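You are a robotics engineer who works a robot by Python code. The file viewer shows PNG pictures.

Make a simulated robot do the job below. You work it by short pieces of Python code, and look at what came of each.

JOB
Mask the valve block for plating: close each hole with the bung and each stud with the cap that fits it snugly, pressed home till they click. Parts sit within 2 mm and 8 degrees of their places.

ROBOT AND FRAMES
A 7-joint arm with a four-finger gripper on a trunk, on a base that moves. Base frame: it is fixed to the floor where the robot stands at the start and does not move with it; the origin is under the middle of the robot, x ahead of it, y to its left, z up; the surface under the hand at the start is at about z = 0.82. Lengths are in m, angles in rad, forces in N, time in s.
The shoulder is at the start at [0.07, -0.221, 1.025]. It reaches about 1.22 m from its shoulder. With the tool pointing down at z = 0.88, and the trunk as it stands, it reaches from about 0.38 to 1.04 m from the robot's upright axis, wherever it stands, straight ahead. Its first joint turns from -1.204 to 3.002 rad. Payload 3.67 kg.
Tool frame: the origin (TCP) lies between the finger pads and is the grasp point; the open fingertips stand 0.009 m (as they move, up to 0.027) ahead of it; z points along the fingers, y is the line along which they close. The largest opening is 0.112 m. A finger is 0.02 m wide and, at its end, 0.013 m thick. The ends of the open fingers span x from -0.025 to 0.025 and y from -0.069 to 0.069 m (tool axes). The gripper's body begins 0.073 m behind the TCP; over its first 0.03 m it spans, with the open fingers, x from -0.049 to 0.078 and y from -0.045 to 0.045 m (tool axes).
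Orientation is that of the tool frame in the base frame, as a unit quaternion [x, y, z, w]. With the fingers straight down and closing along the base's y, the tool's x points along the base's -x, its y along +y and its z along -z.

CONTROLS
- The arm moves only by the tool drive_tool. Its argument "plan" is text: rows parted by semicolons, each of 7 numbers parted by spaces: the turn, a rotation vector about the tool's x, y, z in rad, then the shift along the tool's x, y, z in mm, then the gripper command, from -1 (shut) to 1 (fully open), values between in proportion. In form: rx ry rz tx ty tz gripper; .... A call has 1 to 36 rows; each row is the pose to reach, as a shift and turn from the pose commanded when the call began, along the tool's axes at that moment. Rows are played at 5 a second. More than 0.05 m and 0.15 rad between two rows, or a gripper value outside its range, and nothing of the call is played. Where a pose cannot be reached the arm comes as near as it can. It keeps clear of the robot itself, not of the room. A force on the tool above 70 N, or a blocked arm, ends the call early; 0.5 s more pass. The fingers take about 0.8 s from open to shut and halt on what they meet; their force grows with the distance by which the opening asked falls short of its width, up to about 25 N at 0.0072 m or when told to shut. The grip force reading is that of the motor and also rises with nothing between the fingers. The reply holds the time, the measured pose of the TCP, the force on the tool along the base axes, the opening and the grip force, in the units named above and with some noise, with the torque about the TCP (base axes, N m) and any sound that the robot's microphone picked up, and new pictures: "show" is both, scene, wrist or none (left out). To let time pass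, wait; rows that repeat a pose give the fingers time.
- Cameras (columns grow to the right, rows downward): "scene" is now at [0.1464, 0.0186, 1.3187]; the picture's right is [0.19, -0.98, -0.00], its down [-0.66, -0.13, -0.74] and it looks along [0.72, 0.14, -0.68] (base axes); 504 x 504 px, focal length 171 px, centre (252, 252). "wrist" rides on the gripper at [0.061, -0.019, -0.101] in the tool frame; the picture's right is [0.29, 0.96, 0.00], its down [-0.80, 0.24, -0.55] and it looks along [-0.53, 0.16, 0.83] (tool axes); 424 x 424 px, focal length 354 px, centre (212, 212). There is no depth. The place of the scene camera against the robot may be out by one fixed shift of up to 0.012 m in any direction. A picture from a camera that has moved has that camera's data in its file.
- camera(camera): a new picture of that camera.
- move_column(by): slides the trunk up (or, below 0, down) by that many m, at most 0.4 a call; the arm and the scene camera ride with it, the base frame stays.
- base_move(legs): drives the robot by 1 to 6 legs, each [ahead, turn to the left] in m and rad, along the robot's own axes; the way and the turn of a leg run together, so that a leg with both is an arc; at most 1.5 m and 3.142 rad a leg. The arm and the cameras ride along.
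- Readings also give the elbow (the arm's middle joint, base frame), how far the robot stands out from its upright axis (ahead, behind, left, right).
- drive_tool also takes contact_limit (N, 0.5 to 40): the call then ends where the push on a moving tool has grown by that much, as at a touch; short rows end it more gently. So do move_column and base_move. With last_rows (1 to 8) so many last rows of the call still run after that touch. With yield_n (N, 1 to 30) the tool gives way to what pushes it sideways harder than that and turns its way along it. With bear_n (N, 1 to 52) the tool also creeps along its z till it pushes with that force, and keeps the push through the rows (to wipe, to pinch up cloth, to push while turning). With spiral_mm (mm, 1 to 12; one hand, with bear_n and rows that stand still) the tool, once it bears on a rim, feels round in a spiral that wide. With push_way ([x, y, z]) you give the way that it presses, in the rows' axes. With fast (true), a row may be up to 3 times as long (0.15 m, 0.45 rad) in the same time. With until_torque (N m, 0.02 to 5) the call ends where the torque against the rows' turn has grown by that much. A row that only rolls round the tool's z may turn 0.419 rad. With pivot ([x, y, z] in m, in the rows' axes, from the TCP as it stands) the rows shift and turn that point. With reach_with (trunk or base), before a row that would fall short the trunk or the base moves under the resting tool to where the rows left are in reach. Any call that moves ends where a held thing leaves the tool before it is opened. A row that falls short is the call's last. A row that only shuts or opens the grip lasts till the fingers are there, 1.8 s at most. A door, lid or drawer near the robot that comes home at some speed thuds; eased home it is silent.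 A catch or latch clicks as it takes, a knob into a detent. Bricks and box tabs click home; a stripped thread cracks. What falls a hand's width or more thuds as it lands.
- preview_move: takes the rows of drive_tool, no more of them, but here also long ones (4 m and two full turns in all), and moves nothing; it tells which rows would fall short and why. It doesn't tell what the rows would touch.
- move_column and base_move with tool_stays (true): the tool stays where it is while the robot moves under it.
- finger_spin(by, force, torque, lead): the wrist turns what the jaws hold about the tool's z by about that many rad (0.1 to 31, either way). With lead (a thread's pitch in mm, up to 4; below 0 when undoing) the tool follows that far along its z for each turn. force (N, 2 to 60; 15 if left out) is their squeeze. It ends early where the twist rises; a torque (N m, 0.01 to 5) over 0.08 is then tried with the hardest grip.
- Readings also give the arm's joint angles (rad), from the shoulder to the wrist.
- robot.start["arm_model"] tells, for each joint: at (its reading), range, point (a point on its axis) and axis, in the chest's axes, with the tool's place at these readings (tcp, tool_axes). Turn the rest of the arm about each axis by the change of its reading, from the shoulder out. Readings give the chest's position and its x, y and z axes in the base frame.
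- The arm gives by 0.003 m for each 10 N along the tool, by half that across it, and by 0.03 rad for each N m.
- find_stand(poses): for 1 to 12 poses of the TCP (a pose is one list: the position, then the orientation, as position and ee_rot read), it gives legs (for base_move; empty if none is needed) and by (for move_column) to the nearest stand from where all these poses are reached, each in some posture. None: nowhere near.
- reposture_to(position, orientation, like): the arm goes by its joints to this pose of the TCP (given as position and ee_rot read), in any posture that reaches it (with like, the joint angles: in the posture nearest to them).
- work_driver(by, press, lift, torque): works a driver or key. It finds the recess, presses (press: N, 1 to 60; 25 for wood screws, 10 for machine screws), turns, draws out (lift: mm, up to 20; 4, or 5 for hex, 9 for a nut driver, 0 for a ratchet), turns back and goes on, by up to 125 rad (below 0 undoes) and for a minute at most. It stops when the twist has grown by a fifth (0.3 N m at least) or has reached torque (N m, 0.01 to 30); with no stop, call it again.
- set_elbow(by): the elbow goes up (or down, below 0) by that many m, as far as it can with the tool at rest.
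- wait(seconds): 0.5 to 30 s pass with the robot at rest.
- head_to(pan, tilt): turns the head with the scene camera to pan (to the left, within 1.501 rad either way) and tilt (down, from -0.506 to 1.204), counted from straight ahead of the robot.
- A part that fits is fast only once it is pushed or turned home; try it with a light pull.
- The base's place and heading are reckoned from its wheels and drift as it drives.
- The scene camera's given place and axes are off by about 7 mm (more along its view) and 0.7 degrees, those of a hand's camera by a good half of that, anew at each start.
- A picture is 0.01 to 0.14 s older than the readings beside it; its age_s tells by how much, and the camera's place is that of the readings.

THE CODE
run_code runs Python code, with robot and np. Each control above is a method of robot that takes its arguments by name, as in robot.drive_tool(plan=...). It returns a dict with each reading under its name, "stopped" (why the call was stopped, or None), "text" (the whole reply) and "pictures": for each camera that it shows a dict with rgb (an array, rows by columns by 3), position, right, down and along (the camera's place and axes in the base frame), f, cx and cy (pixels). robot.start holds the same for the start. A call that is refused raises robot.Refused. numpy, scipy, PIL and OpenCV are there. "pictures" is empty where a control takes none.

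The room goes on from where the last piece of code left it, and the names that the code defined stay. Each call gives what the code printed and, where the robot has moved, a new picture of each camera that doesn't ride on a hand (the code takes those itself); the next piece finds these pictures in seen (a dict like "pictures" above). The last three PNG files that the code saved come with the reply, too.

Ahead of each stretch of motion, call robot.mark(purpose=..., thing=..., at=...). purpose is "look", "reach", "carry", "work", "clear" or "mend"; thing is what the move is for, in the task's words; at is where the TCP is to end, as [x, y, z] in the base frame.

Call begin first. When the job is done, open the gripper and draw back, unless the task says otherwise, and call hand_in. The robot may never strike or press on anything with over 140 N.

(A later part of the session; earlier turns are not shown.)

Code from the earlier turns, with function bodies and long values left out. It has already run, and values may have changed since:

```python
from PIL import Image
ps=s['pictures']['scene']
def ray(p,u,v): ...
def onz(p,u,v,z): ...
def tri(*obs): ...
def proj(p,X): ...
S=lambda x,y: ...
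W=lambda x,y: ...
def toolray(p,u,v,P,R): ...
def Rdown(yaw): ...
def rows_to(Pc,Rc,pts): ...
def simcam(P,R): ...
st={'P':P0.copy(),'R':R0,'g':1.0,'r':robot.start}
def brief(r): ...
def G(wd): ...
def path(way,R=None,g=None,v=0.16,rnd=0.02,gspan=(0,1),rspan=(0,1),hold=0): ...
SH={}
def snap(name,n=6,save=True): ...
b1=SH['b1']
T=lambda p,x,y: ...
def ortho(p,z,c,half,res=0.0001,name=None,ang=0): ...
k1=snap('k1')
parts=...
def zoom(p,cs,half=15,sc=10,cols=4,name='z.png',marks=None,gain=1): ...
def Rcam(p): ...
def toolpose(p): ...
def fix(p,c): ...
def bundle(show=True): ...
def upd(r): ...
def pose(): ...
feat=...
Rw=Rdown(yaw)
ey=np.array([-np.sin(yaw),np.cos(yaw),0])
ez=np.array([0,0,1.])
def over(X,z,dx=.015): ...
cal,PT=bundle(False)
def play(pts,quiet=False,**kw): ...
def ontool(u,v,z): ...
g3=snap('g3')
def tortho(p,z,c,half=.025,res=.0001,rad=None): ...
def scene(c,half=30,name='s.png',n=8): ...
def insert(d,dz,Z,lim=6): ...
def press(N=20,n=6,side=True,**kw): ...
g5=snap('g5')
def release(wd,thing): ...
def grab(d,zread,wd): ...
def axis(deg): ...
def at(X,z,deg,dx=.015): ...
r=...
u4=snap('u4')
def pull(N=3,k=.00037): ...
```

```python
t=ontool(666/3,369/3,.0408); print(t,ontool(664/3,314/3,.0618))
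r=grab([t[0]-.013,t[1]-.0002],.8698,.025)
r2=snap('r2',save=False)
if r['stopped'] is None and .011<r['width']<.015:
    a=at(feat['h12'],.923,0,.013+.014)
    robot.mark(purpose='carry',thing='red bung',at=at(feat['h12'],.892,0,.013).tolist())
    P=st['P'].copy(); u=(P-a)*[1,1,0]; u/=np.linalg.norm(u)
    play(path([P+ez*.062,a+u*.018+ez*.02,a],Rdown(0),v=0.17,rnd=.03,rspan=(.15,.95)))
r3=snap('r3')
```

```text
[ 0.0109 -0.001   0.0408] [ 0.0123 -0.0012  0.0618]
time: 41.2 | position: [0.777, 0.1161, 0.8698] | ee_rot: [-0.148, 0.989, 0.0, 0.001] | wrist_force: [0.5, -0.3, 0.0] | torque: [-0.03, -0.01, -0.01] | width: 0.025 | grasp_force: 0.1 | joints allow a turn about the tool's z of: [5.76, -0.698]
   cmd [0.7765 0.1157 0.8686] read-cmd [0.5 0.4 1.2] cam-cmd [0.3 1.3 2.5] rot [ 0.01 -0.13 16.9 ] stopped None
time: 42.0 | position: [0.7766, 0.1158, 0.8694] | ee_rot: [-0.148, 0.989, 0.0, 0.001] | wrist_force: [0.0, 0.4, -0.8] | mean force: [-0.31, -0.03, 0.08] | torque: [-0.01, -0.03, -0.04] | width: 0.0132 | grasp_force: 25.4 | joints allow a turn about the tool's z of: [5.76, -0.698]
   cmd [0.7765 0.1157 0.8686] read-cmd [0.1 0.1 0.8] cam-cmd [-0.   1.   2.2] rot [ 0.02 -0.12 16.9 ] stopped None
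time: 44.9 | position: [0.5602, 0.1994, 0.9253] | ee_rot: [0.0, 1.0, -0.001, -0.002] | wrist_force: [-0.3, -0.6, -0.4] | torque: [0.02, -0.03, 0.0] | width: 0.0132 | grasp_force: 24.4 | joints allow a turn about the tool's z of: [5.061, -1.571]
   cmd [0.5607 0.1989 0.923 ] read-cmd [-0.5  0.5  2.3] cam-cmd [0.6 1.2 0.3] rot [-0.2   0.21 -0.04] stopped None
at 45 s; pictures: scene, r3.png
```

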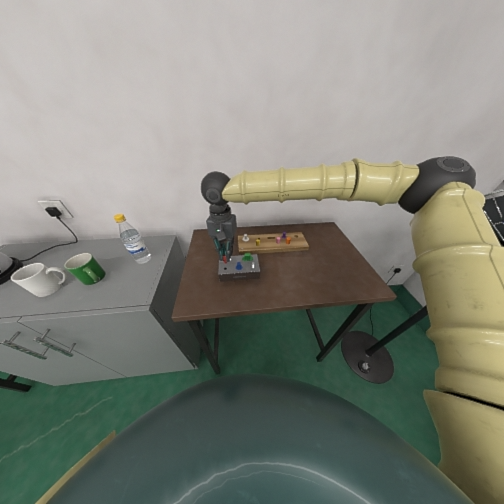

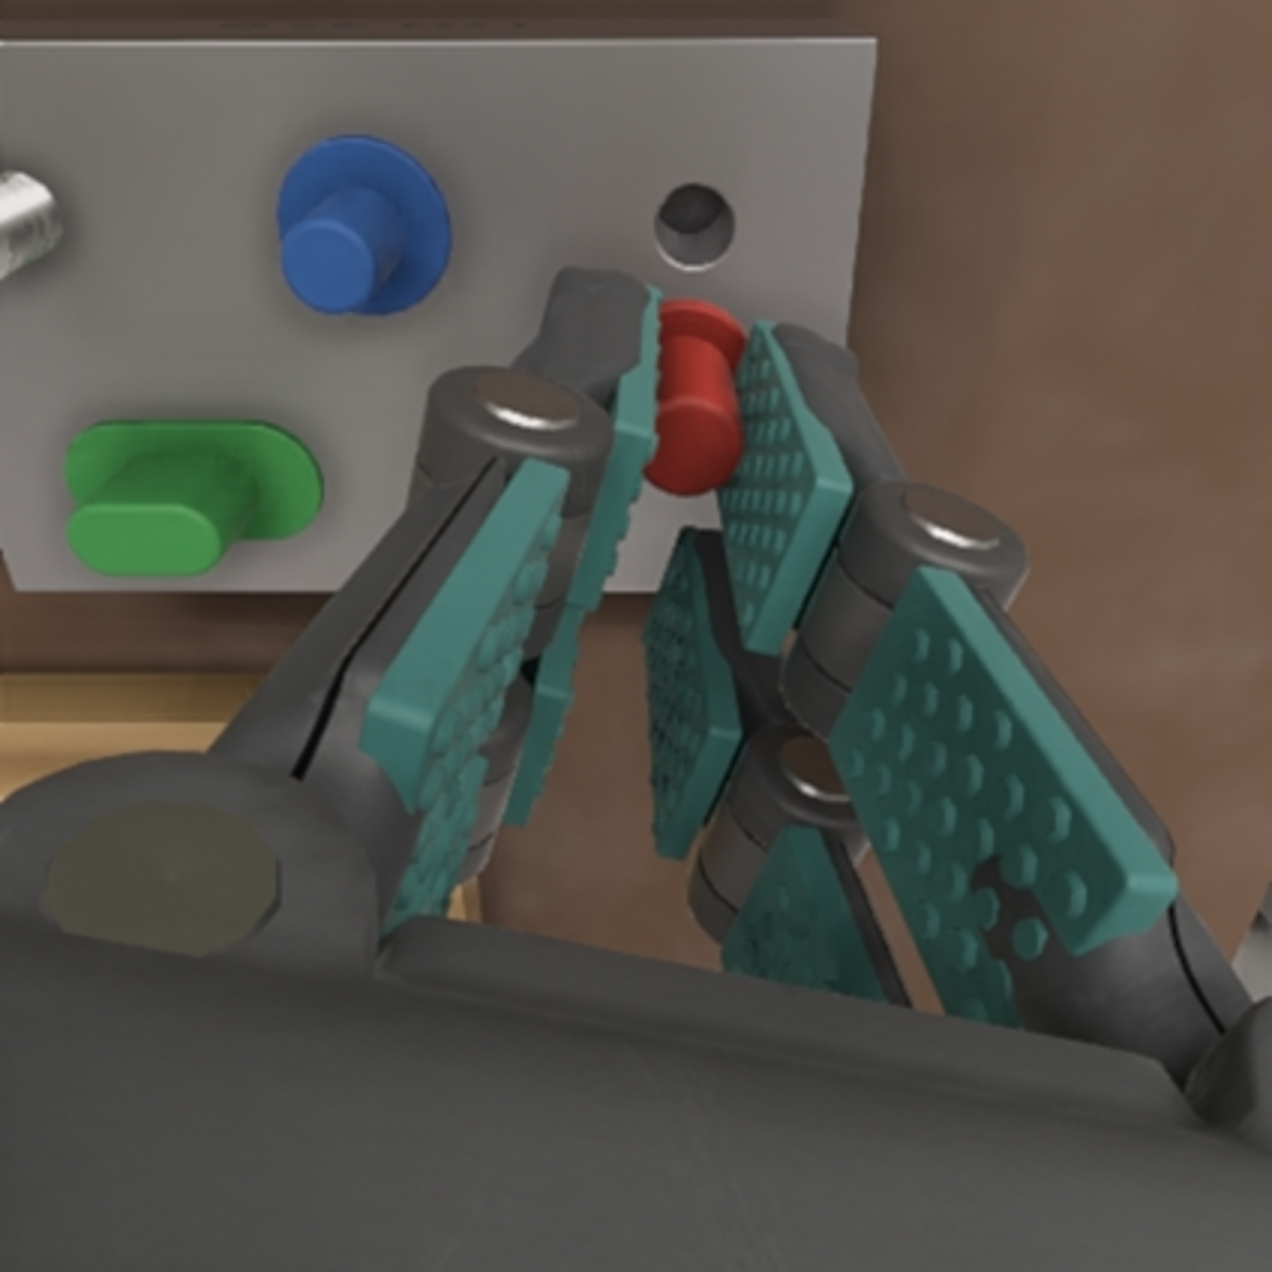

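```python
h=ontool(694.5/3,227/3,.0632); ht=ontool(690.5/3,446/3,.0095); print(h,ht)
Image.fromarray(np.hstack([tortho(r3,.0632,h,.02,rad=.0068),tortho(r3,.0095,ht,.02,rad=.0065),tortho(r3,.030,ht,.02,rad=.0103)])).save('o.png')
print(feat['s6']-feat['h12'])
```

```text
[ 0.0259 -0.0006  0.0632] [0.0134 0.0005 0.0095]
[ 0.0479 -0.0061  0.0188]
at 45 s; pictures: o.png
```

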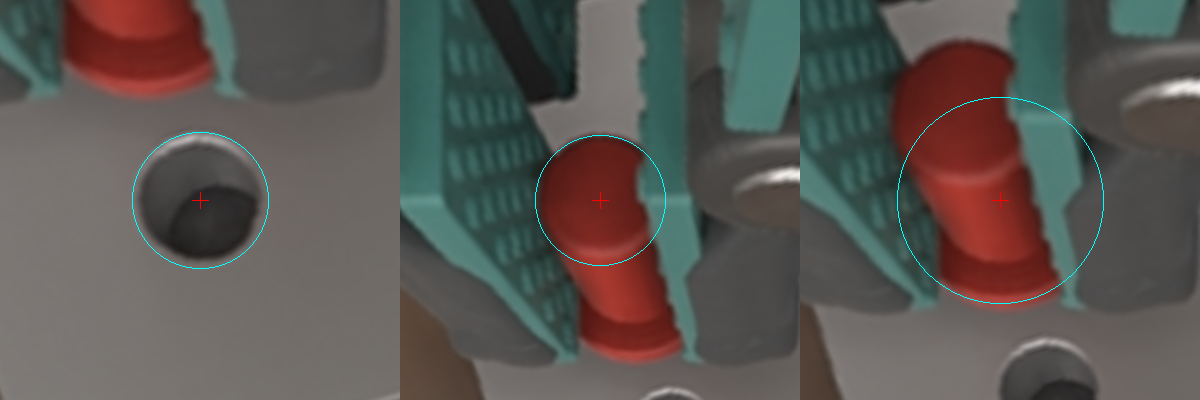

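```python
r=insert([.0117,-.0006],.008,.025,lim=8); ok=False
if r['position'][2]<.9035:
    robot.mark(purpose='work',thing='red bung into the 12 mm hole',at=at(feat['h12'],.892,0,.013).tolist())
    r=press(20,n=7)
    if 'snap' in r['text']: ok=pull(3,.00043)
print(ok)
r4=snap('r4')
```

```text
time: 46.6 | position: [0.5491, 0.1987, 0.902] | ee_rot: [0.0, 1.0, 0.0, -0.003] | wrist_force: [-1.0, 0.8, 3.9] | torque: [0.0, 0.12, 0.02] | width: 0.0132 | grasp_force: 25.0 | joints allow a turn about the tool's z of: [5.061, -1.571]
   cmd [0.549  0.1983 0.898 ] read-cmd [0.1 0.4 4. ] cam-cmd [-0.4  2.8  2.2] rot [-0.06  0.26  0.03] stopped None
descended 23.3
time: 48.4 | position: [0.5487, 0.1988, 0.8917] | ee_rot: [-0.001, 1.0, 0.002, -0.001] | wrist_force: [1.5, 0.3, 20.9] | mean force: [0.77, 0.49, 12.94] | torque: [0.01, 0.23, 0.0] | width: 0.0132 | grasp_force: 24.7 | joints allow a turn about the tool's z of: [5.061, -1.571] | heard: snap
   cmd [0.5489 0.1984 0.898 ] read-cmd [-0.2  0.4 -6.3] cam-cmd [ 0.4  1.5 -6.6] rot [ 0.13 -0.04 -0.07] stopped None
sank 10.3
time: 49.8 | position: [0.5485, 0.1989, 0.8918] | ee_rot: [-0.001, 1.0, 0.001, 0.001] | wrist_force: [-1.7, 1.1, -6.2] | mean force: [-1.1, 1.12, -5.44] | torque: [0.04, 0.02, 0.01] | width: 0.0132 | grasp_force: 24.9 | joints allow a turn about the tool's z of: [5.061, -1.571]
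   cmd [0.5489 0.1984 0.8934] read-cmd [-0.4  0.5 -1.6] cam-cmd [-0.6  2.2 -3.2] rot [ 0.01 -0.08 -0.04] stopped None
rose 0.1 fz -5.44
True
at 50 s; pictures: scene, r4.png
```

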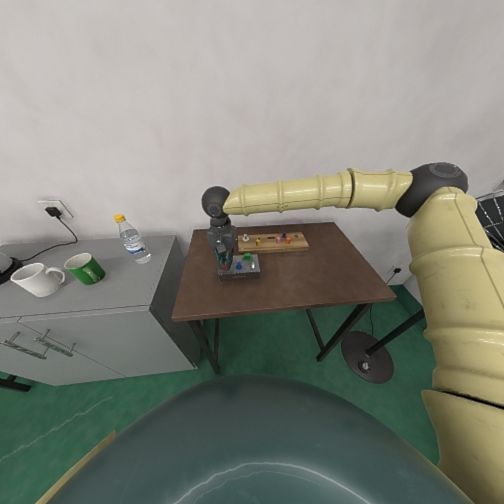

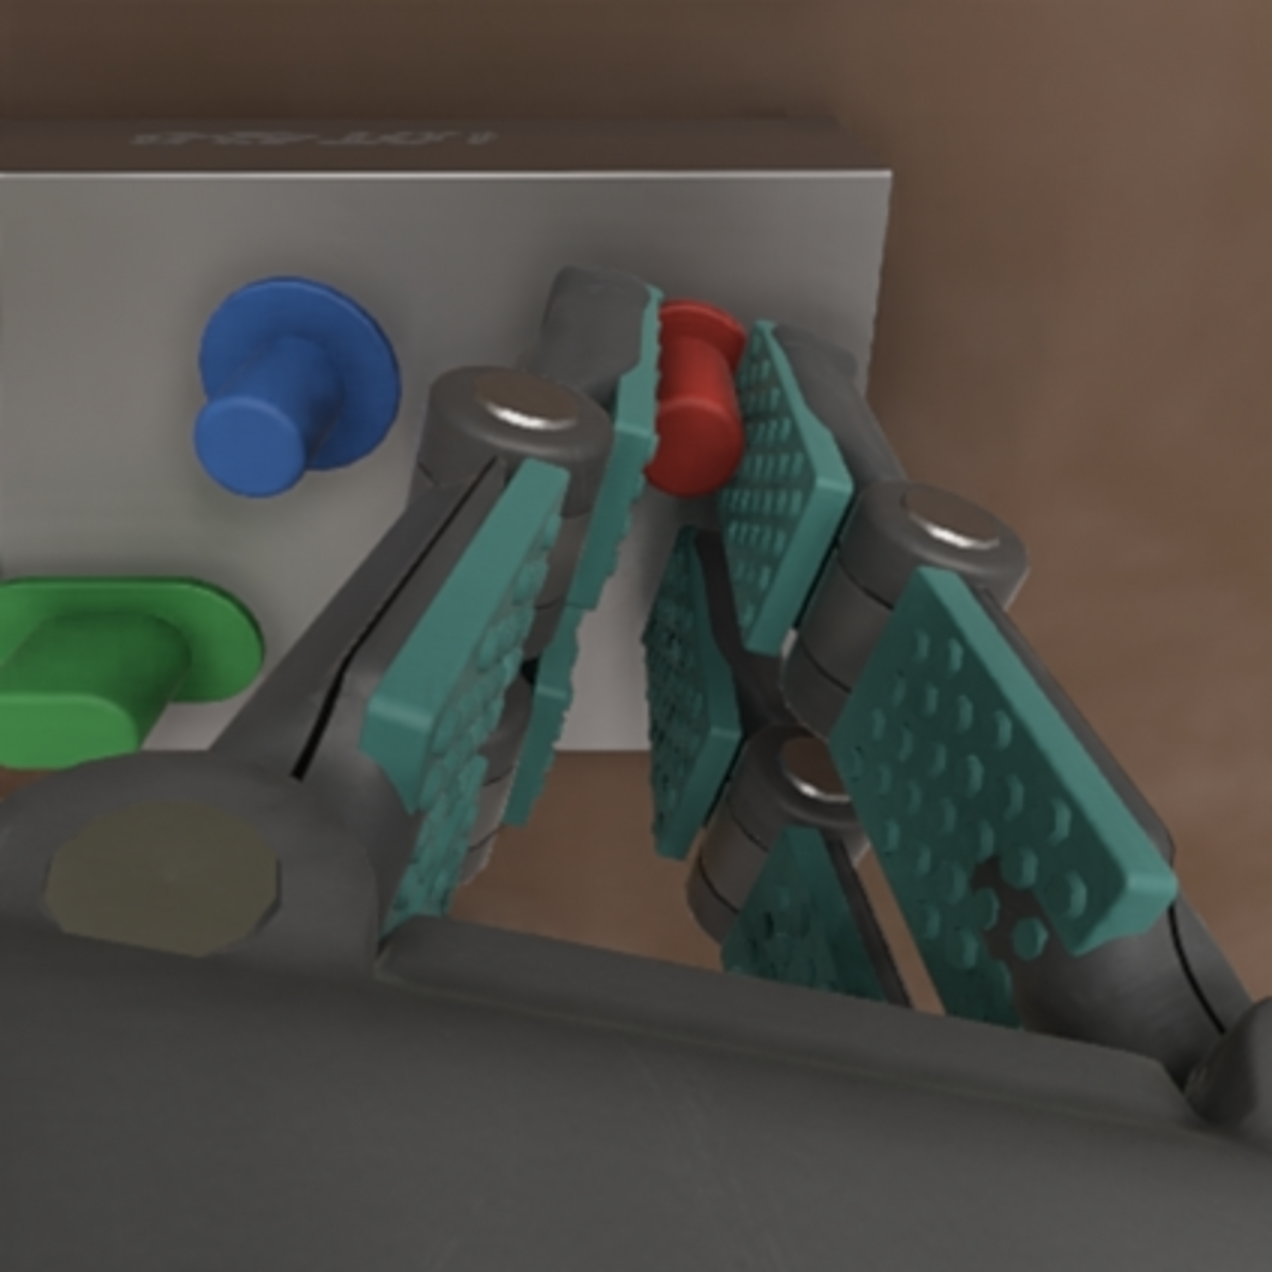

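```python
s12t=ontool(295/3,110/3,.0125); s6t=ontool(1167/3,580/3,.013)
row1=[tortho(g5,.013,s6t,.015,.000075,rad=.004),tortho(u4,.0125,s12t,.015,.000075,rad=.006),tortho(g3,.046,ontool(1139/3,342/3,.046),.015,.000075,rad=.004)]
row2=[tortho(k1,.114,ontool(*np.array(parts[k][1])/3,.114),.015,.000075,rad=rr) for k,rr in(('yellow',.0075),('pink',.0085),('orange',.0095))]
Image.fromarray(np.vstack([np.hstack(x) for x in(row1,row2)])).save('o.png')
print(tri((fix(b1,cal),441/3,319/3),(fix(u4,cal),295/3,110/3)))
print(tri((fix(b1,cal),282,698/3),(fix(g5,cal),1167/3,580/3),(fix(g3,cal),1139/3,342/3),(fix(SH['w0'],cal),94.2,123.5)))
for k in('yellow','pink','orange'): print(k,onz(*T(fix(k1,cal),*parts[k][1]),.8615))
```

```text
(array([0.5621, 0.1011, 0.8765]), [np.float64(0.00015901715653619943), np.float64(0.00015901715653641711)])
(array([0.5817, 0.193 , 0.8792]), [np.float64(0.00012768258909348884), np.float64(0.0007526097083511282), np.float64(0.0004682619420398183), np.float64(0.0010795874069491542)])
yellow [0.7138 0.1107 0.8615]
pink [0.7495 0.0223 0.8615]
orange [ 0.7551 -0.0222  0.8615]
at 50 s; pictures: o.png
```

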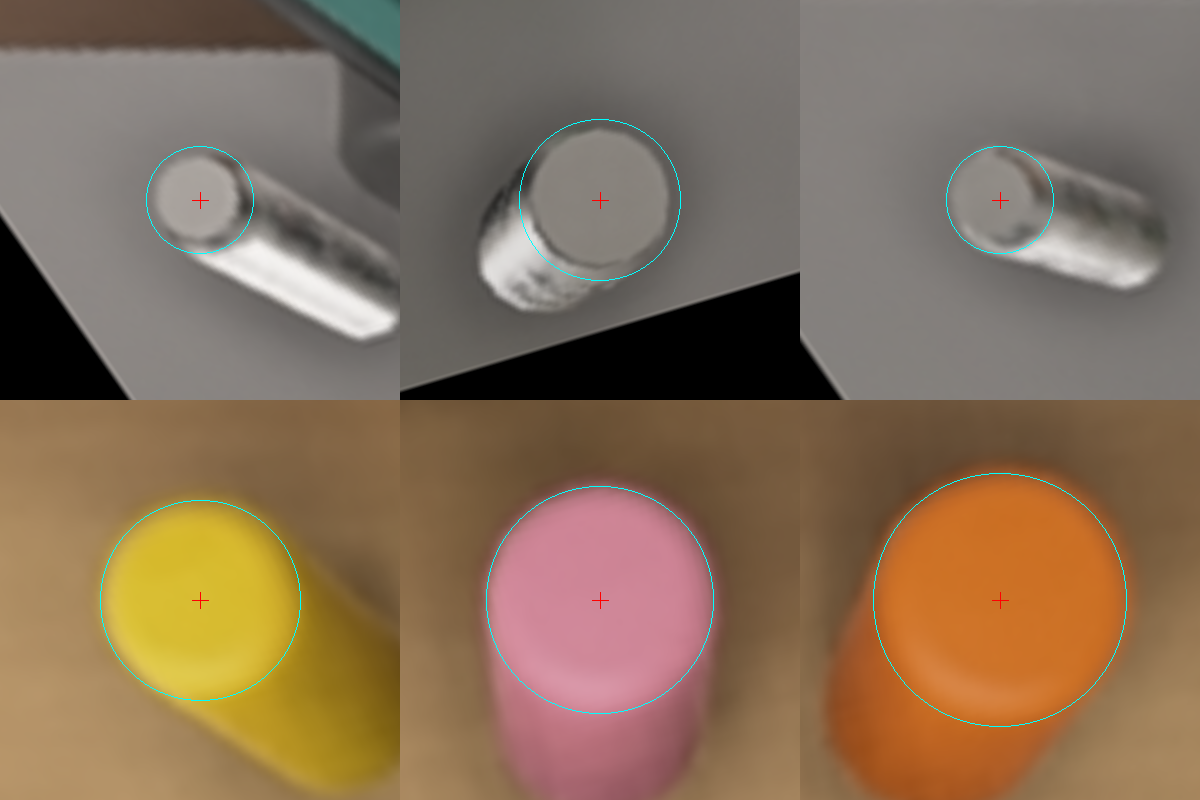

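```python
release(.028,'red bung')
yel=np.array([.7138,.1107,.8615]); org=np.array([.7551,-.0222,.8615])
robot.mark(purpose='reach',thing='yellow cap',at=at(yel,.87,0,.014).tolist())
play(path([st['P']+ez*.048,at(yel,.90,0,.014)-[0,.001,0]],Rdown(0),v=0.17,rnd=.022))
y1=snap('y1')
```

```text
time: 50.9 | position: [0.5496, 0.1998, 0.8943] | ee_rot: [-0.001, 1.0, 0.001, 0.001] | wrist_force: [0.0, 0.2, -0.3] | torque: [-0.03, 0.0, 0.0] | width: 0.0279 | grasp_force: 0.1 | joints allow a turn about the tool's z of: [5.061, -1.571]
   cmd [0.5489 0.1984 0.8913] read-cmd [0.7 1.4 3. ] cam-cmd [-1.1  0.7  2.1] rot [ 0.07 -0.11  0.02] stopped None
time: 53.6 | position: [0.7273, 0.1095, 0.9022] | ee_rot: [-0.001, 1.0, 0.001, 0.001] | wrist_force: [-0.2, -0.5, -0.6] | torque: [-0.01, -0.01, 0.04] | width: 0.0279 | grasp_force: 0.1 | joints allow a turn about the tool's z of: [5.411, -1.047]
   cmd [0.7278 0.1097 0.9   ] read-cmd [-0.5 -0.2  2.2] cam-cmd [-1.2  1.3  1.6] rot [ 0.07 -0.03 -0.01] stopped None
at 54 s; pictures: scene, y1.png
```

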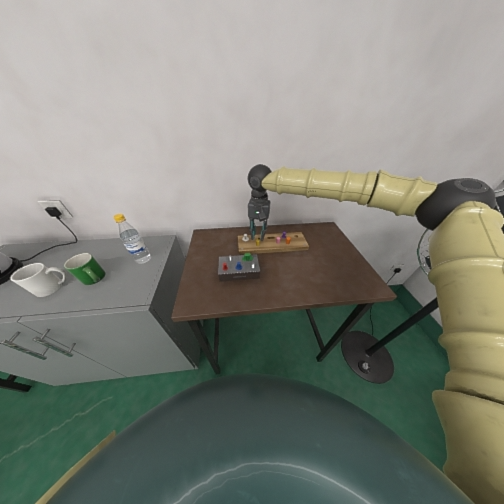

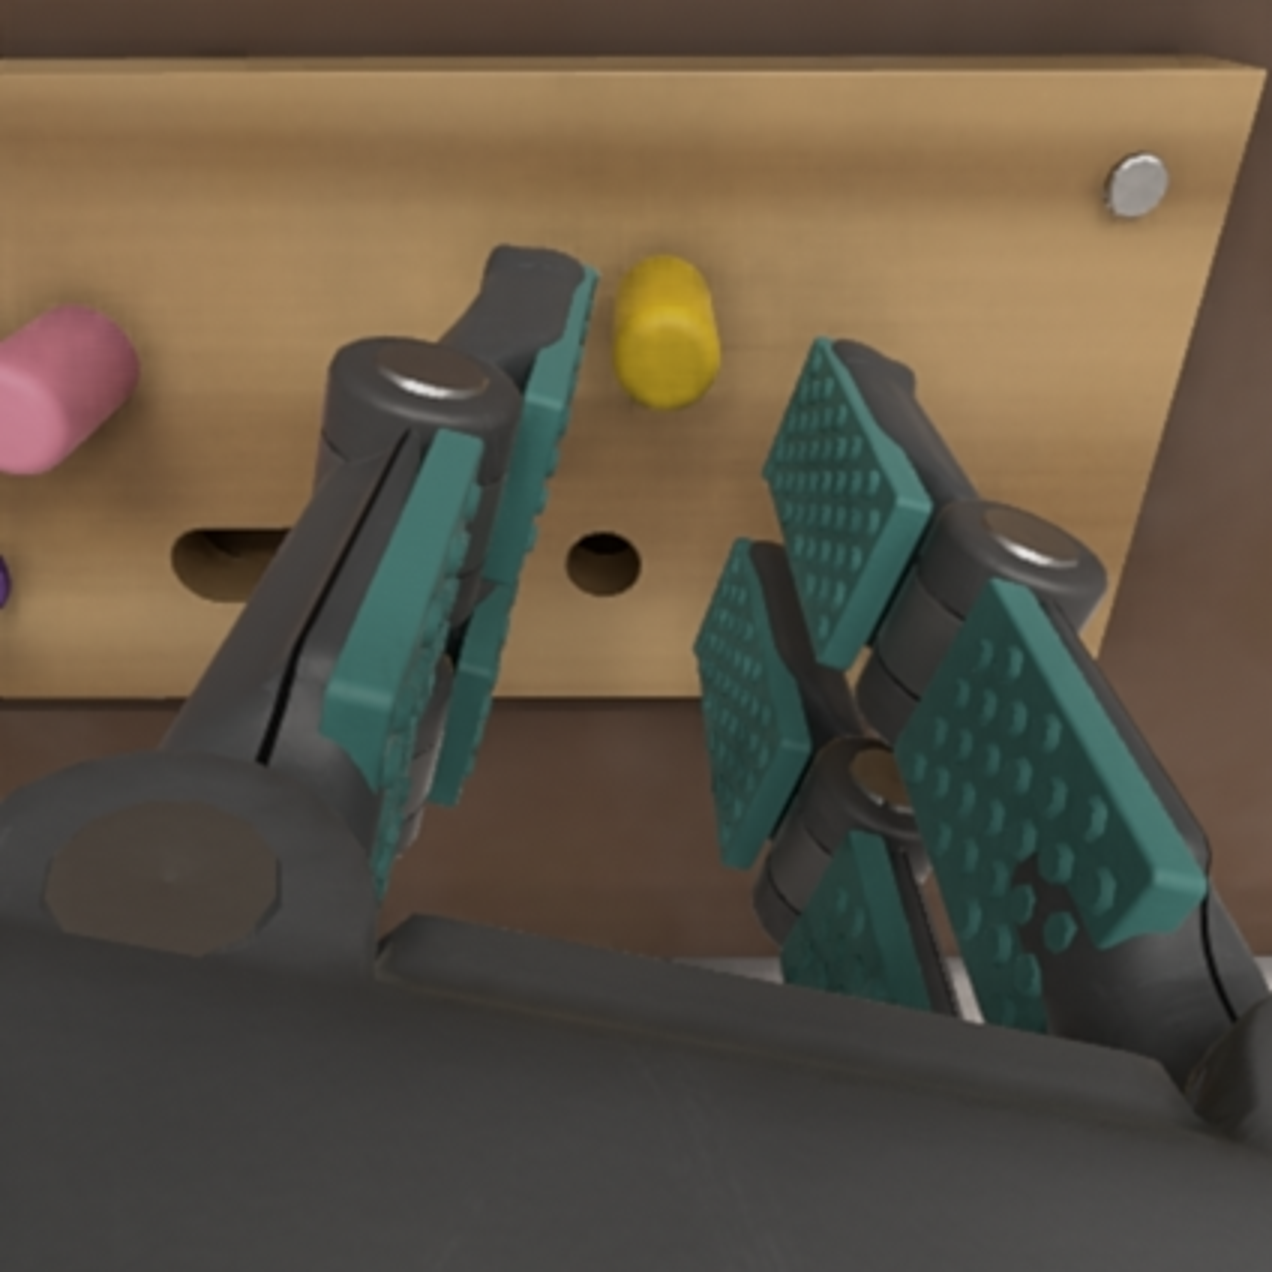

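```python
t=ontool(667/3,357/3,.0412); print(t,ontool(666/3,300/3,.064))
r=grab([t[0]-.0135,t[1]-.0003],.8703,.024)
y2=snap('y2')
if r['stopped'] is None and .013<r['width']<.018:
    a=at(feat['s6'],.920,0,.014+.013)
    robot.mark(purpose='carry',thing='yellow cap',at=at(feat['s6'],.893,0,.014).tolist())
    play(path([st['P']+ez*.052,a],Rdown(0),v=0.16,rnd=.03))
y3=snap('y3')
```

```text
[ 0.0125 -0.0013  0.0412] [ 0.0139 -0.0013  0.064 ]
time: 55.3 | position: [0.7298, 0.1097, 0.8695] | ee_rot: [-0.001, 1.0, 0.001, 0.001] | wrist_force: [0.1, -0.5, 0.0] | torque: [-0.03, 0.01, 0.03] | width: 0.0247 | grasp_force: 0.0 | joints allow a turn about the tool's z of: [5.411, -1.047]
   cmd [0.7288 0.1081 0.8681] read-cmd [1.  1.6 1.4] cam-cmd [0.6 2.3 2.4] rot [ 0.01 -0.    0.01] stopped None
time: 55.9 | position: [0.7289, 0.1094, 0.8706] | ee_rot: [-0.001, 1.0, 0.001, 0.001] | wrist_force: [1.1, -0.2, -0.7] | mean force: [0.12, -0.17, 0.06] | torque: [-0.01, -0.01, -0.01] | width: 0.0145 | grasp_force: 24.9 | joints allow a turn about the tool's z of: [5.411, -1.047]
   cmd [0.7288 0.1081 0.8681] read-cmd [0.1 1.3 2.5] cam-cmd [-0.6  0.7  0.7] rot [-0.08 -0.09  0.06] stopped None
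time: 58.2 | position: [0.6078, 0.1938, 0.9229] | ee_rot: [-0.001, 1.0, 0.001, 0.001] | wrist_force: [-0.3, -0.8, -0.3] | torque: [-0.02, -0.03, 0.02] | width: 0.0145 | grasp_force: 25.2 | joints allow a turn about the tool's z of: [5.236, -1.396]
   cmd [0.6086 0.1928 0.92  ] read-cmd [-0.8  1.   2.9] cam-cmd [-0.1  1.9  1.7] rot [ 0.05 -0.02 -0.08] stopped None
at 58 s; pictures: scene, y2.png, y3.png
```

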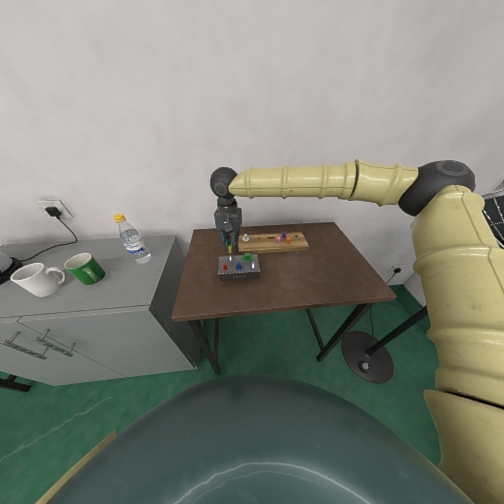

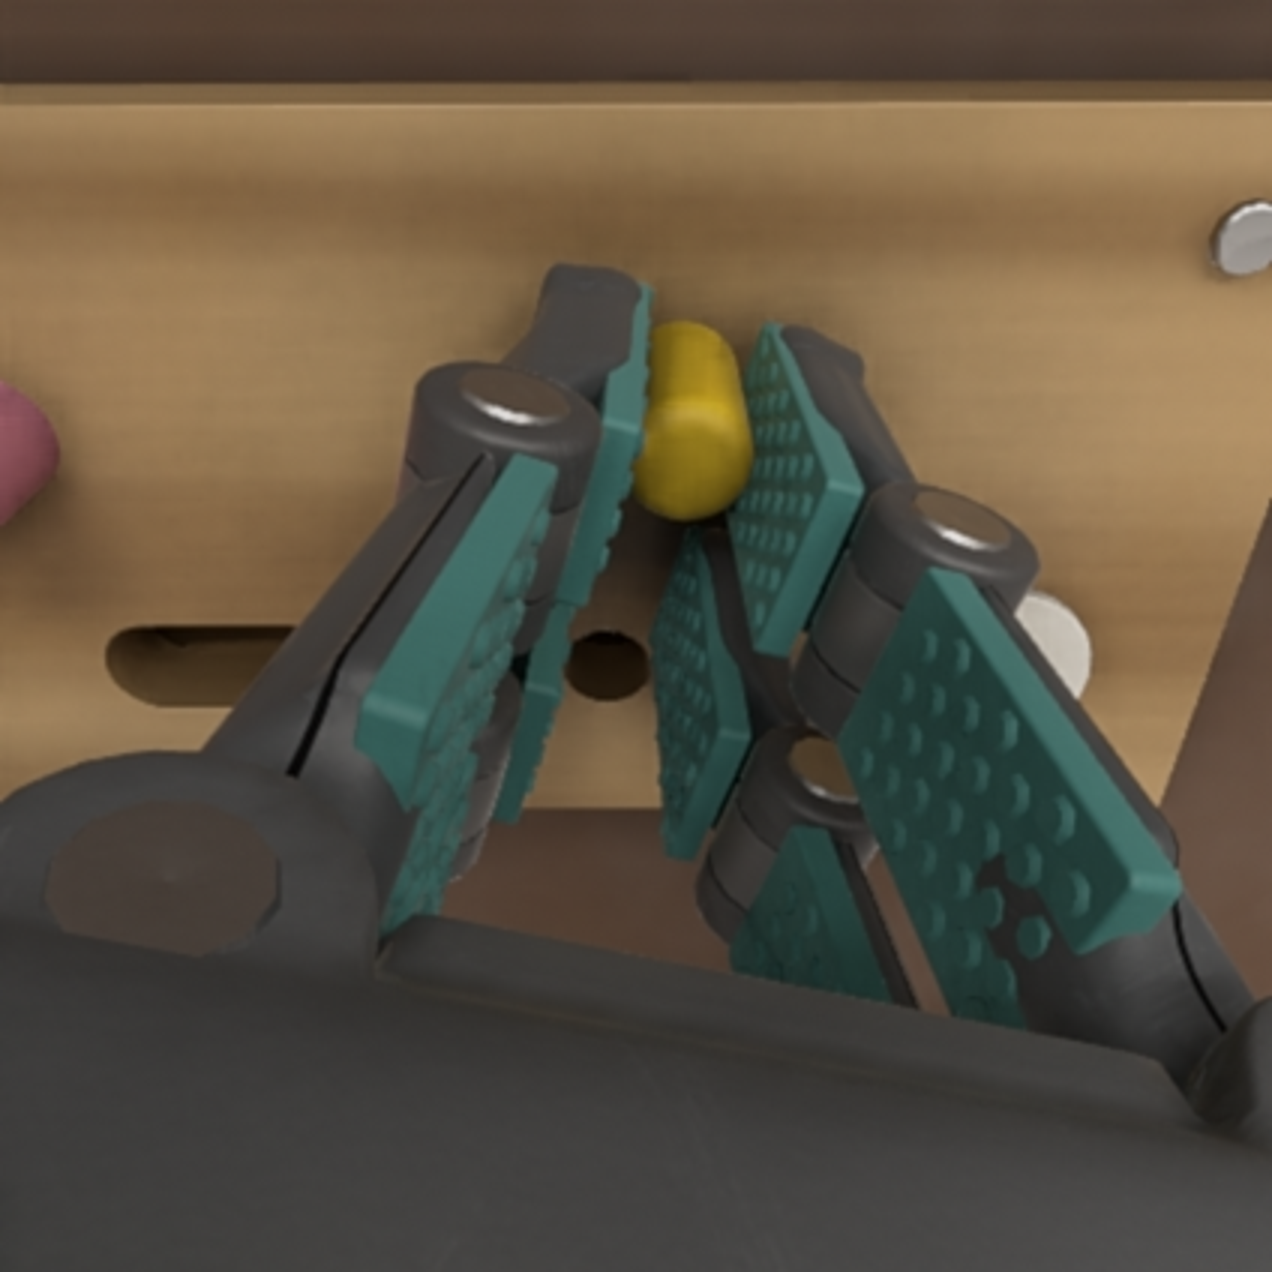

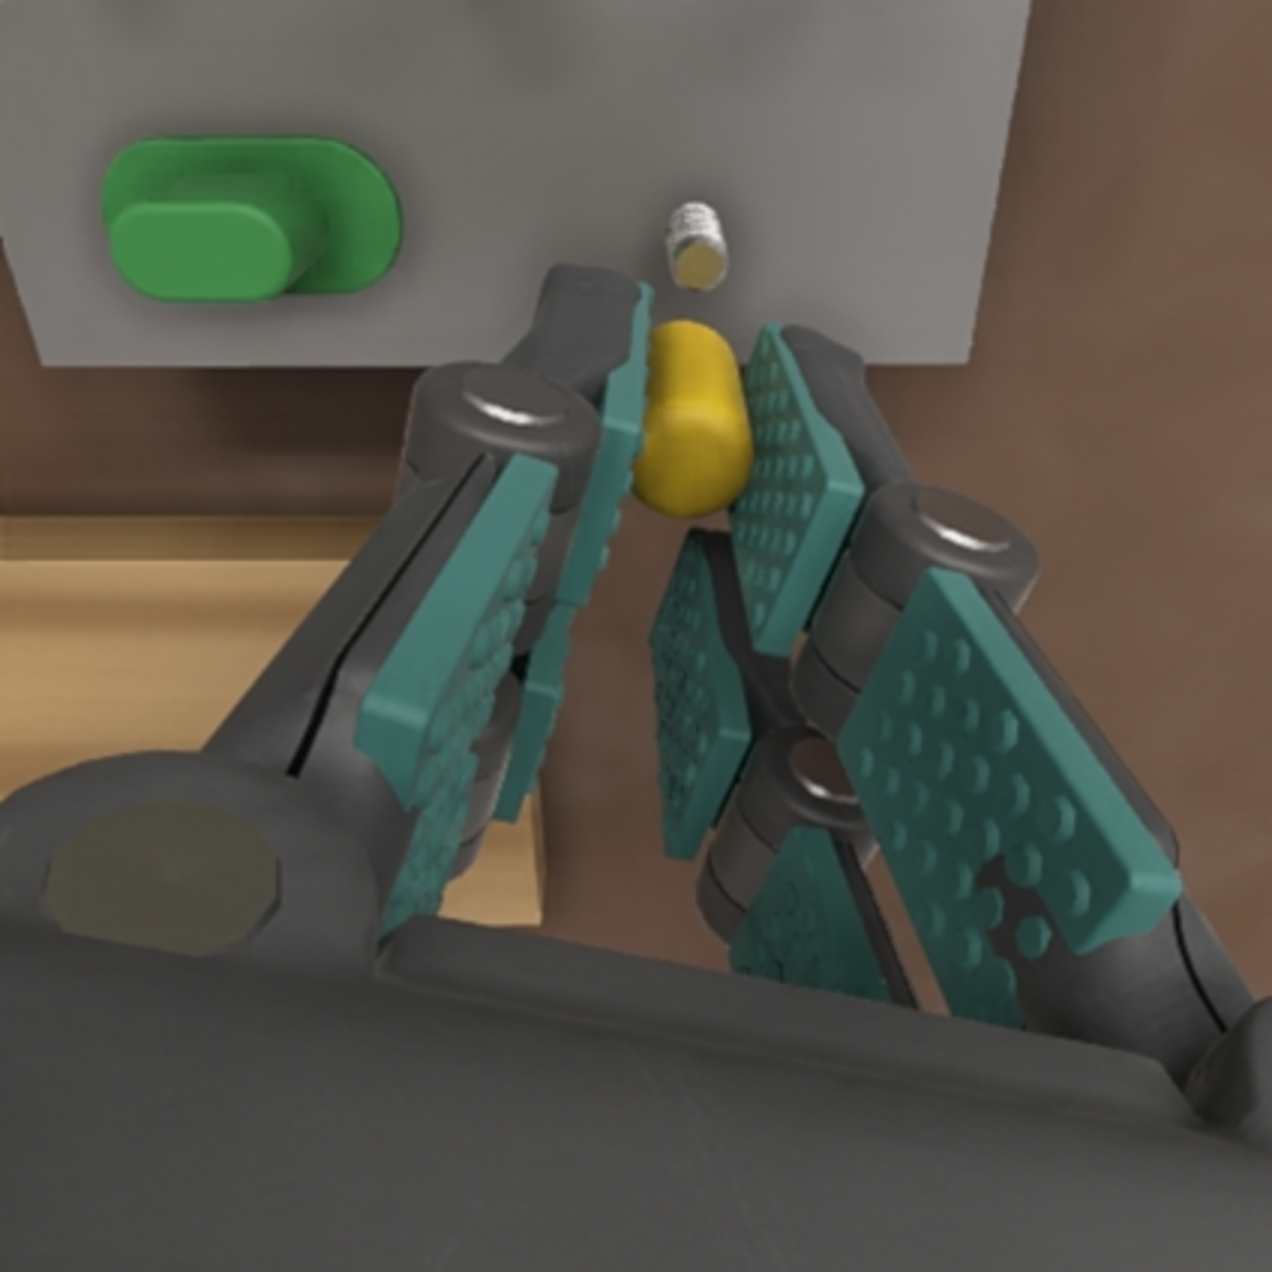

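```python
h=ontool(700/3,267/3,.043); ht=ontool(688/3,459/3,.0095); print(h,ht)
print('scale',np.linalg.norm(ontool(42/3,367/3,.061)-ontool(969/3,363/3,.061)))
Image.fromarray(np.hstack([tortho(y3,.043,h,.015,.000075,rad=.004),tortho(y3,.0095,ht,.015,.000075,rad=.0075),tortho(y3,.0325,ht,.015,.000075,rad=.0075),tortho(y3,.061,h,.015,.000075,rad=.004)])).save('o.png')
```

```text
[ 0.0252 -0.0006  0.043 ] [0.0117 0.0007 0.0095]
scale 0.14929686195670058
at 58 s; pictures: o.png
```

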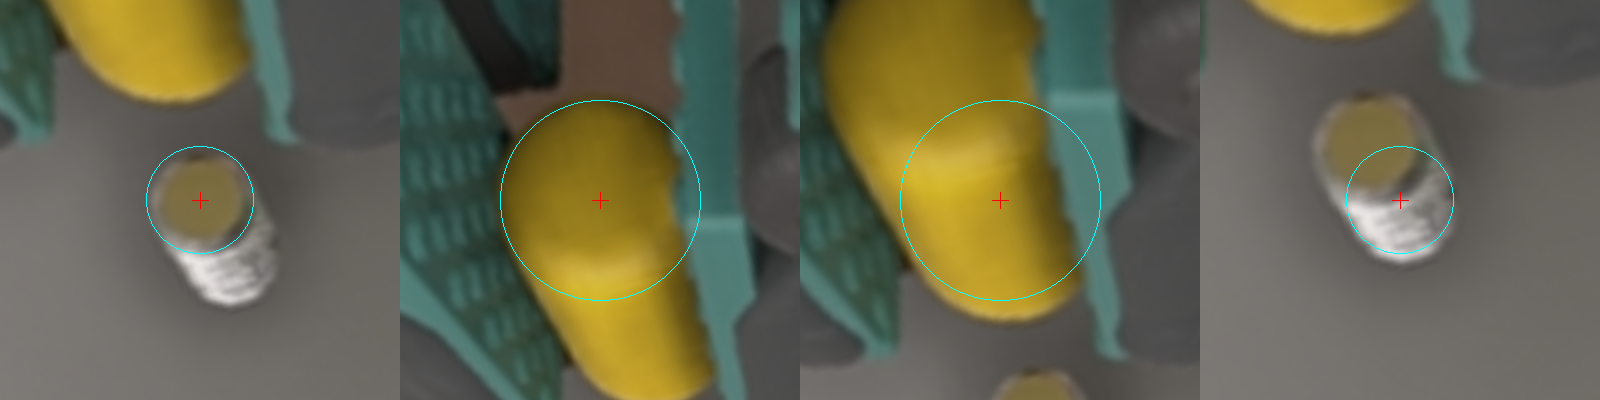

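```python
r=insert([.0120,-.0004],.003,.018,lim=7); ok=False
if r['position'][2]<.9085:
    robot.mark(purpose='work',thing='yellow cap onto the thin stud',at=at(feat['s6'],.893,0,.013).tolist())
    r=press(20,n=7)
    if 'snap' in r['text']: ok=pull(3,.00042)
print(ok)
y4=snap('y4')
```

```text
time: 60.0 | position: [0.5975, 0.1931, 0.9047] | ee_rot: [-0.001, 1.0, 0.001, 0.0] | wrist_force: [-0.5, -1.2, -0.2] | torque: [0.03, 0.03, 0.0] | width: 0.0145 | grasp_force: 24.8 | joints allow a turn about the tool's z of: [5.236, -1.396]
   cmd [0.5966 0.1924 0.902 ] read-cmd [0.9 0.7 2.7] cam-cmd [-0.6  1.2  3.4] rot [-0.08 -0.02 -0.01] stopped None
descended 18.2
time: 61.5 | position: [0.5964, 0.1934, 0.891] | ee_rot: [0.0, 1.0, 0.002, -0.001] | wrist_force: [0.7, 0.0, 21.1] | mean force: [0.77, -0.14, 12.85] | torque: [-0.04, 0.22, 0.02] | width: 0.0145 | grasp_force: 24.8 | joints allow a turn about the tool's z of: [5.236, -1.396] | heard: snap
   cmd [0.5966 0.1922 0.902 ] read-cmd [ -0.2   1.2 -11. ] cam-cmd [ -1.2   1.3 -11. ] rot [0.13 0.01 0.  ] stopped None
sank 13.7
time: 63.0 | position: [0.5964, 0.1935, 0.891] | ee_rot: [-0.002, 1.0, 0.0, 0.001] | wrist_force: [-0.4, 0.2, -2.4] | mean force: [-0.93, 0.98, -2.37] | torque: [-0.04, -0.05, 0.0] | width: 0.0145 | grasp_force: 24.8 | joints allow a turn about the tool's z of: [5.236, -1.396]
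   cmd [0.5966 0.1922 0.8919] read-cmd [-0.2  1.3 -0.9] cam-cmd [-0.1  2.3 -1.3] rot [-0.06 -0.14 -0.05] stopped None
rose 0.0 fz -2.37
True
at 63 s; pictures: scene, y4.png
```

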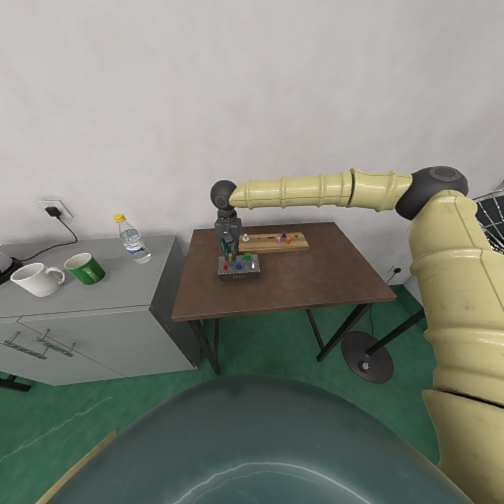

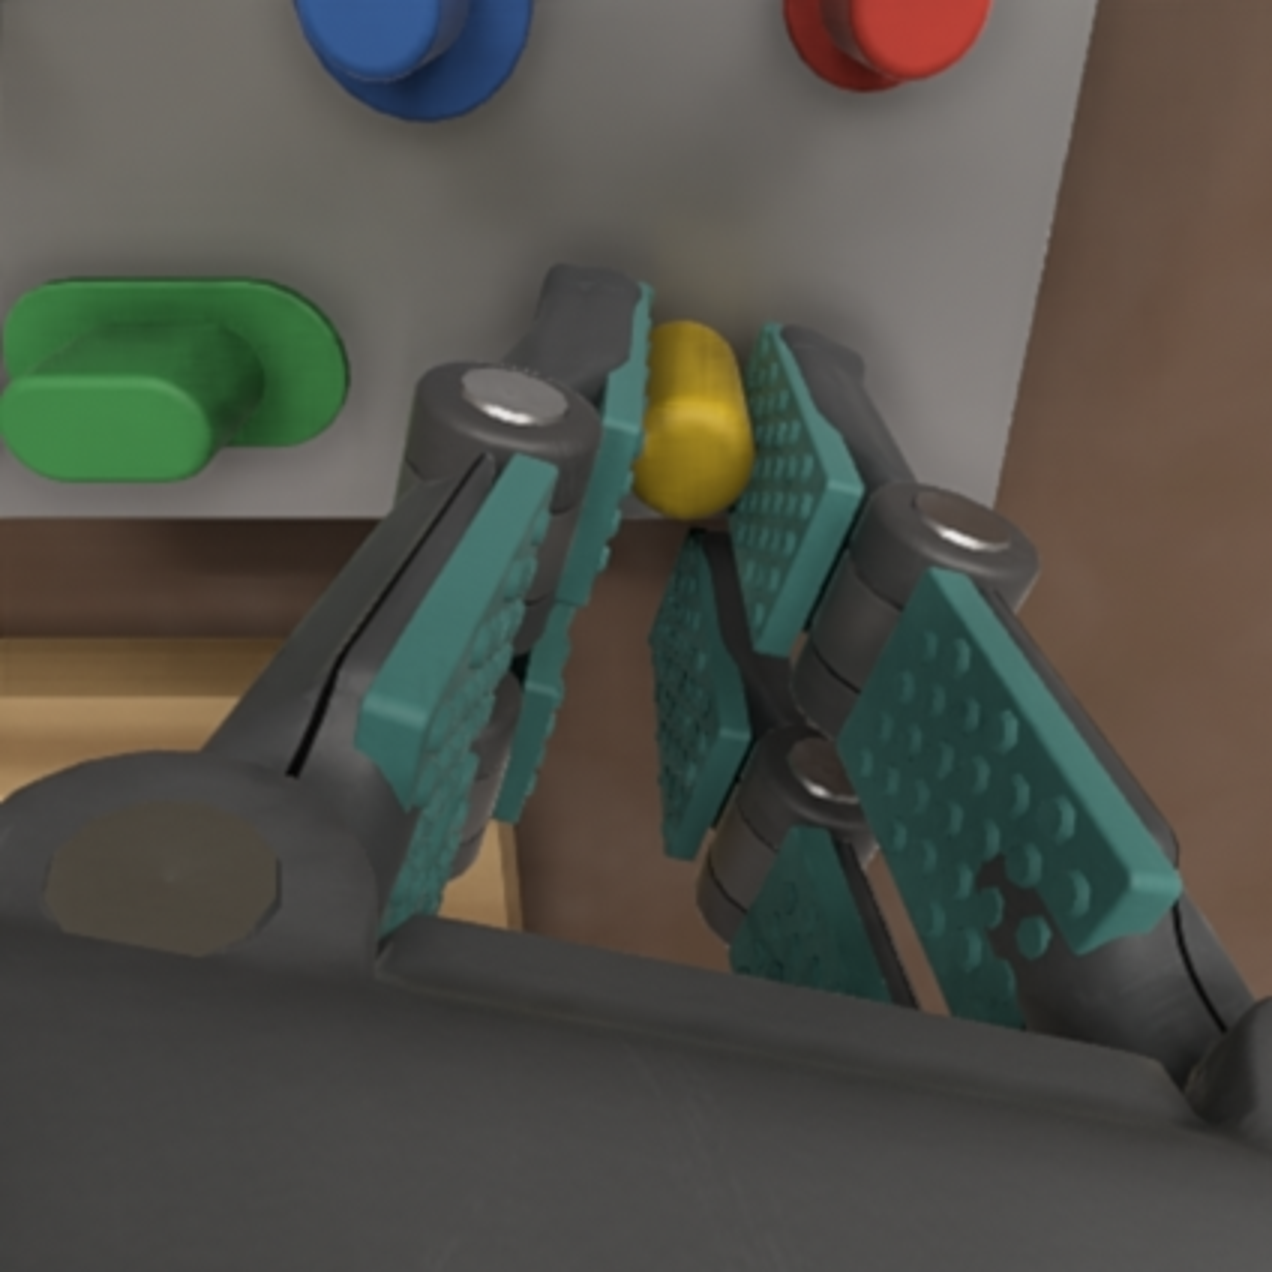

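```python
Ro=Rdown(np.radians(-45)); s12=np.array([.5617,.1011,.879])
pv=robot.preview_move(plan=rows_to(st['P'],st['R'],[(st['P']+ez*.05,st['R'],0),(at(org,.90,-45,.014),Ro,0),(at(org,.868,-45,.014),Ro,0),(at(s12,.92,-45,.027),Ro,0),(at(s12,.885,-45,.014),Ro,0)]))
print(pv['text'])
if 'every row' in pv['text']:
    release(.031,'yellow cap')
    robot.mark(purpose='reach',thing='orange cap',at=at(org,.871,-45,.014).tolist())
    play(path([st['P']+ez*.05,at(org,.90,-45,.014)-[0,.001,0]],Ro,v=0.17,rnd=.022,rspan=(.15,.97)))
    o1=snap('o1')
```

```text
every row is in reach
time: 63.8 | position: [0.5978, 0.193, 0.8918] | ee_rot: [-0.002, 1.0, 0.0, 0.001] | wrist_force: [0.3, 0.4, 0.1] | torque: [0.01, 0.01, -0.01] | width: 0.0308 | grasp_force: 0.0 | joints allow a turn about the tool's z of: [5.236, -1.396]
   cmd [0.5966 0.1922 0.8894] read-cmd [1.2 0.8 2.4] cam-cmd [0.3 1.4 1.8] rot [-0.06 -0.08 -0.01] stopped None
time: 67.3 | position: [0.7643, -0.0318, 0.9027] | ee_rot: [0.382, 0.924, 0.0, 0.001] | wrist_force: [-0.1, 0.2, 0.1] | torque: [0.01, -0.02, 0.01] | width: 0.0308 | grasp_force: 0.0 | joints allow a turn about the tool's z of: [4.887, -1.745]
   cmd [ 0.765  -0.0331  0.9   ] read-cmd [-0.7  1.3  2.7] cam-cmd [-1.1  0.8  2.5] rot [ -0.08  -0.04 -45.1 ] stopped None
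at 67 s; pictures: scene, o1.png
```

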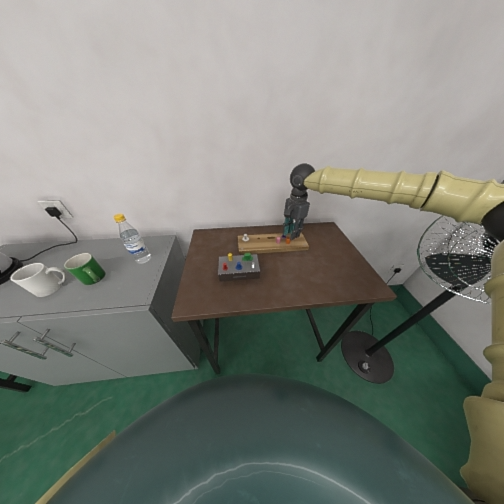

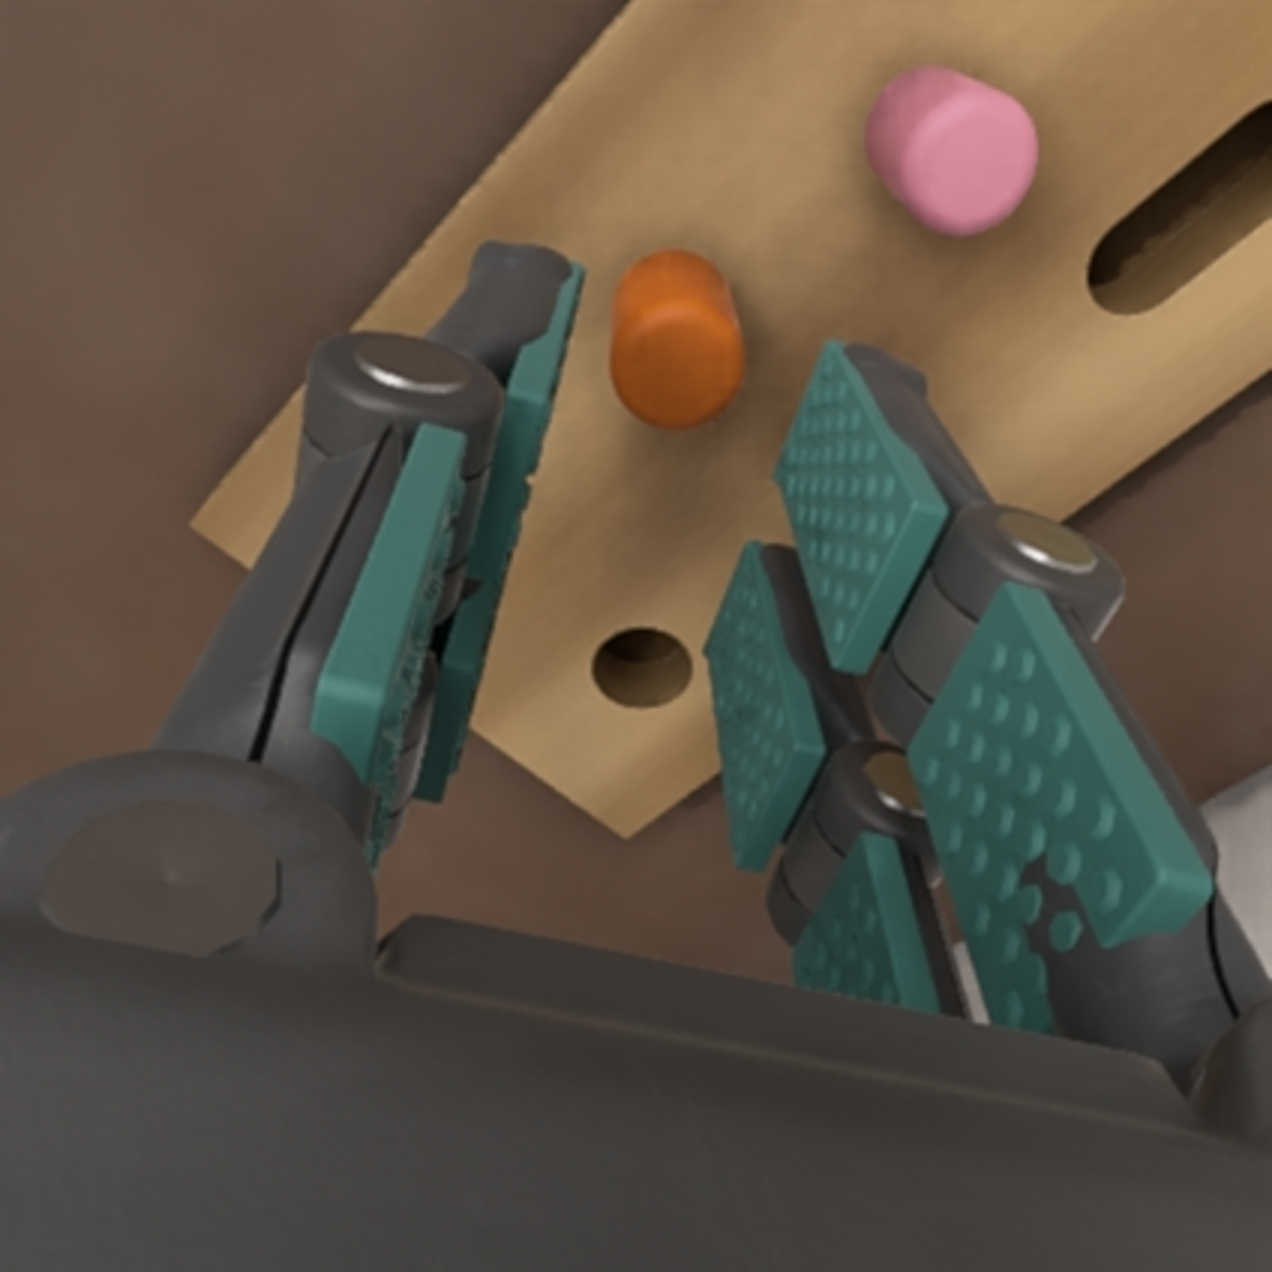

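```python
print('elbow',st['r']['elbow'],'fan foot',onz(ps,367,362,0.02))
t=ontool(678/3,365/3,.0415); print(t)
r=grab([t[0]-.0135,t[1]-.0003],.8712,.028)
o2=snap('o2',save=False)
if r['stopped'] is None and .017<r['width']<.021:
    a=at(s12,.920,-45,.014+.015)
    robot.mark(purpose='carry',thing='orange cap',at=at(s12,.893,-45,.014).tolist())
    play(path([st['P']+ez*.054,a],Ro,v=0.17,rnd=.025))
o3=snap('o3')
```

```text
elbow [0.5191, -0.4412, 1.1644] fan foot [ 0.6263 -0.6606  0.02  ]
[0.0117 0.0006 0.0415]
time: 69.2 | position: [0.7662, -0.033, 0.8706] | ee_rot: [0.382, 0.924, 0.0, 0.0] | wrist_force: [0.1, 0.9, 0.5] | torque: [0.02, 0.02, 0.0] | width: 0.0279 | grasp_force: 0.1 | joints allow a turn about the tool's z of: [4.887, -1.745]
   cmd [ 0.7665 -0.0342  0.8685] read-cmd [-0.3  1.2  2.1] cam-cmd [-0.6  0.5  2.1] rot [ -0.14   0.04 -44.99] stopped None
time: 69.8 | position: [0.7664, -0.0333, 0.8704] | ee_rot: [0.382, 0.924, 0.0, 0.0] | wrist_force: [-0.9, 0.4, 0.3] | mean force: [0.22, -0.02, -0.06] | torque: [0.04, -0.04, 0.01] | width: 0.0185 | grasp_force: 24.8 | joints allow a turn about the tool's z of: [4.887, -1.745]
   cmd [ 0.7665 -0.0342  0.8685] read-cmd [-0.1  0.9  1.9] cam-cmd [-0.4  0.2  1.9] rot [ -0.11   0.05 -45.  ] stopped None
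time: 72.6 | position: [0.583, 0.081, 0.9232] | ee_rot: [0.382, 0.924, 0.0, 0.0] | wrist_force: [0.0, -0.3, -1.4] | torque: [0.05, 0.0, 0.0] | width: 0.0185 | grasp_force: 24.4 | joints allow a turn about the tool's z of: [4.538, -2.269]
   cmd [0.5822 0.0806 0.92  ] read-cmd [0.8 0.4 3.2] cam-cmd [0.6 0.1 1.8] rot [ -0.06   0.02 -45.06] stopped None
at 73 s; pictures: scene, o3.png
```

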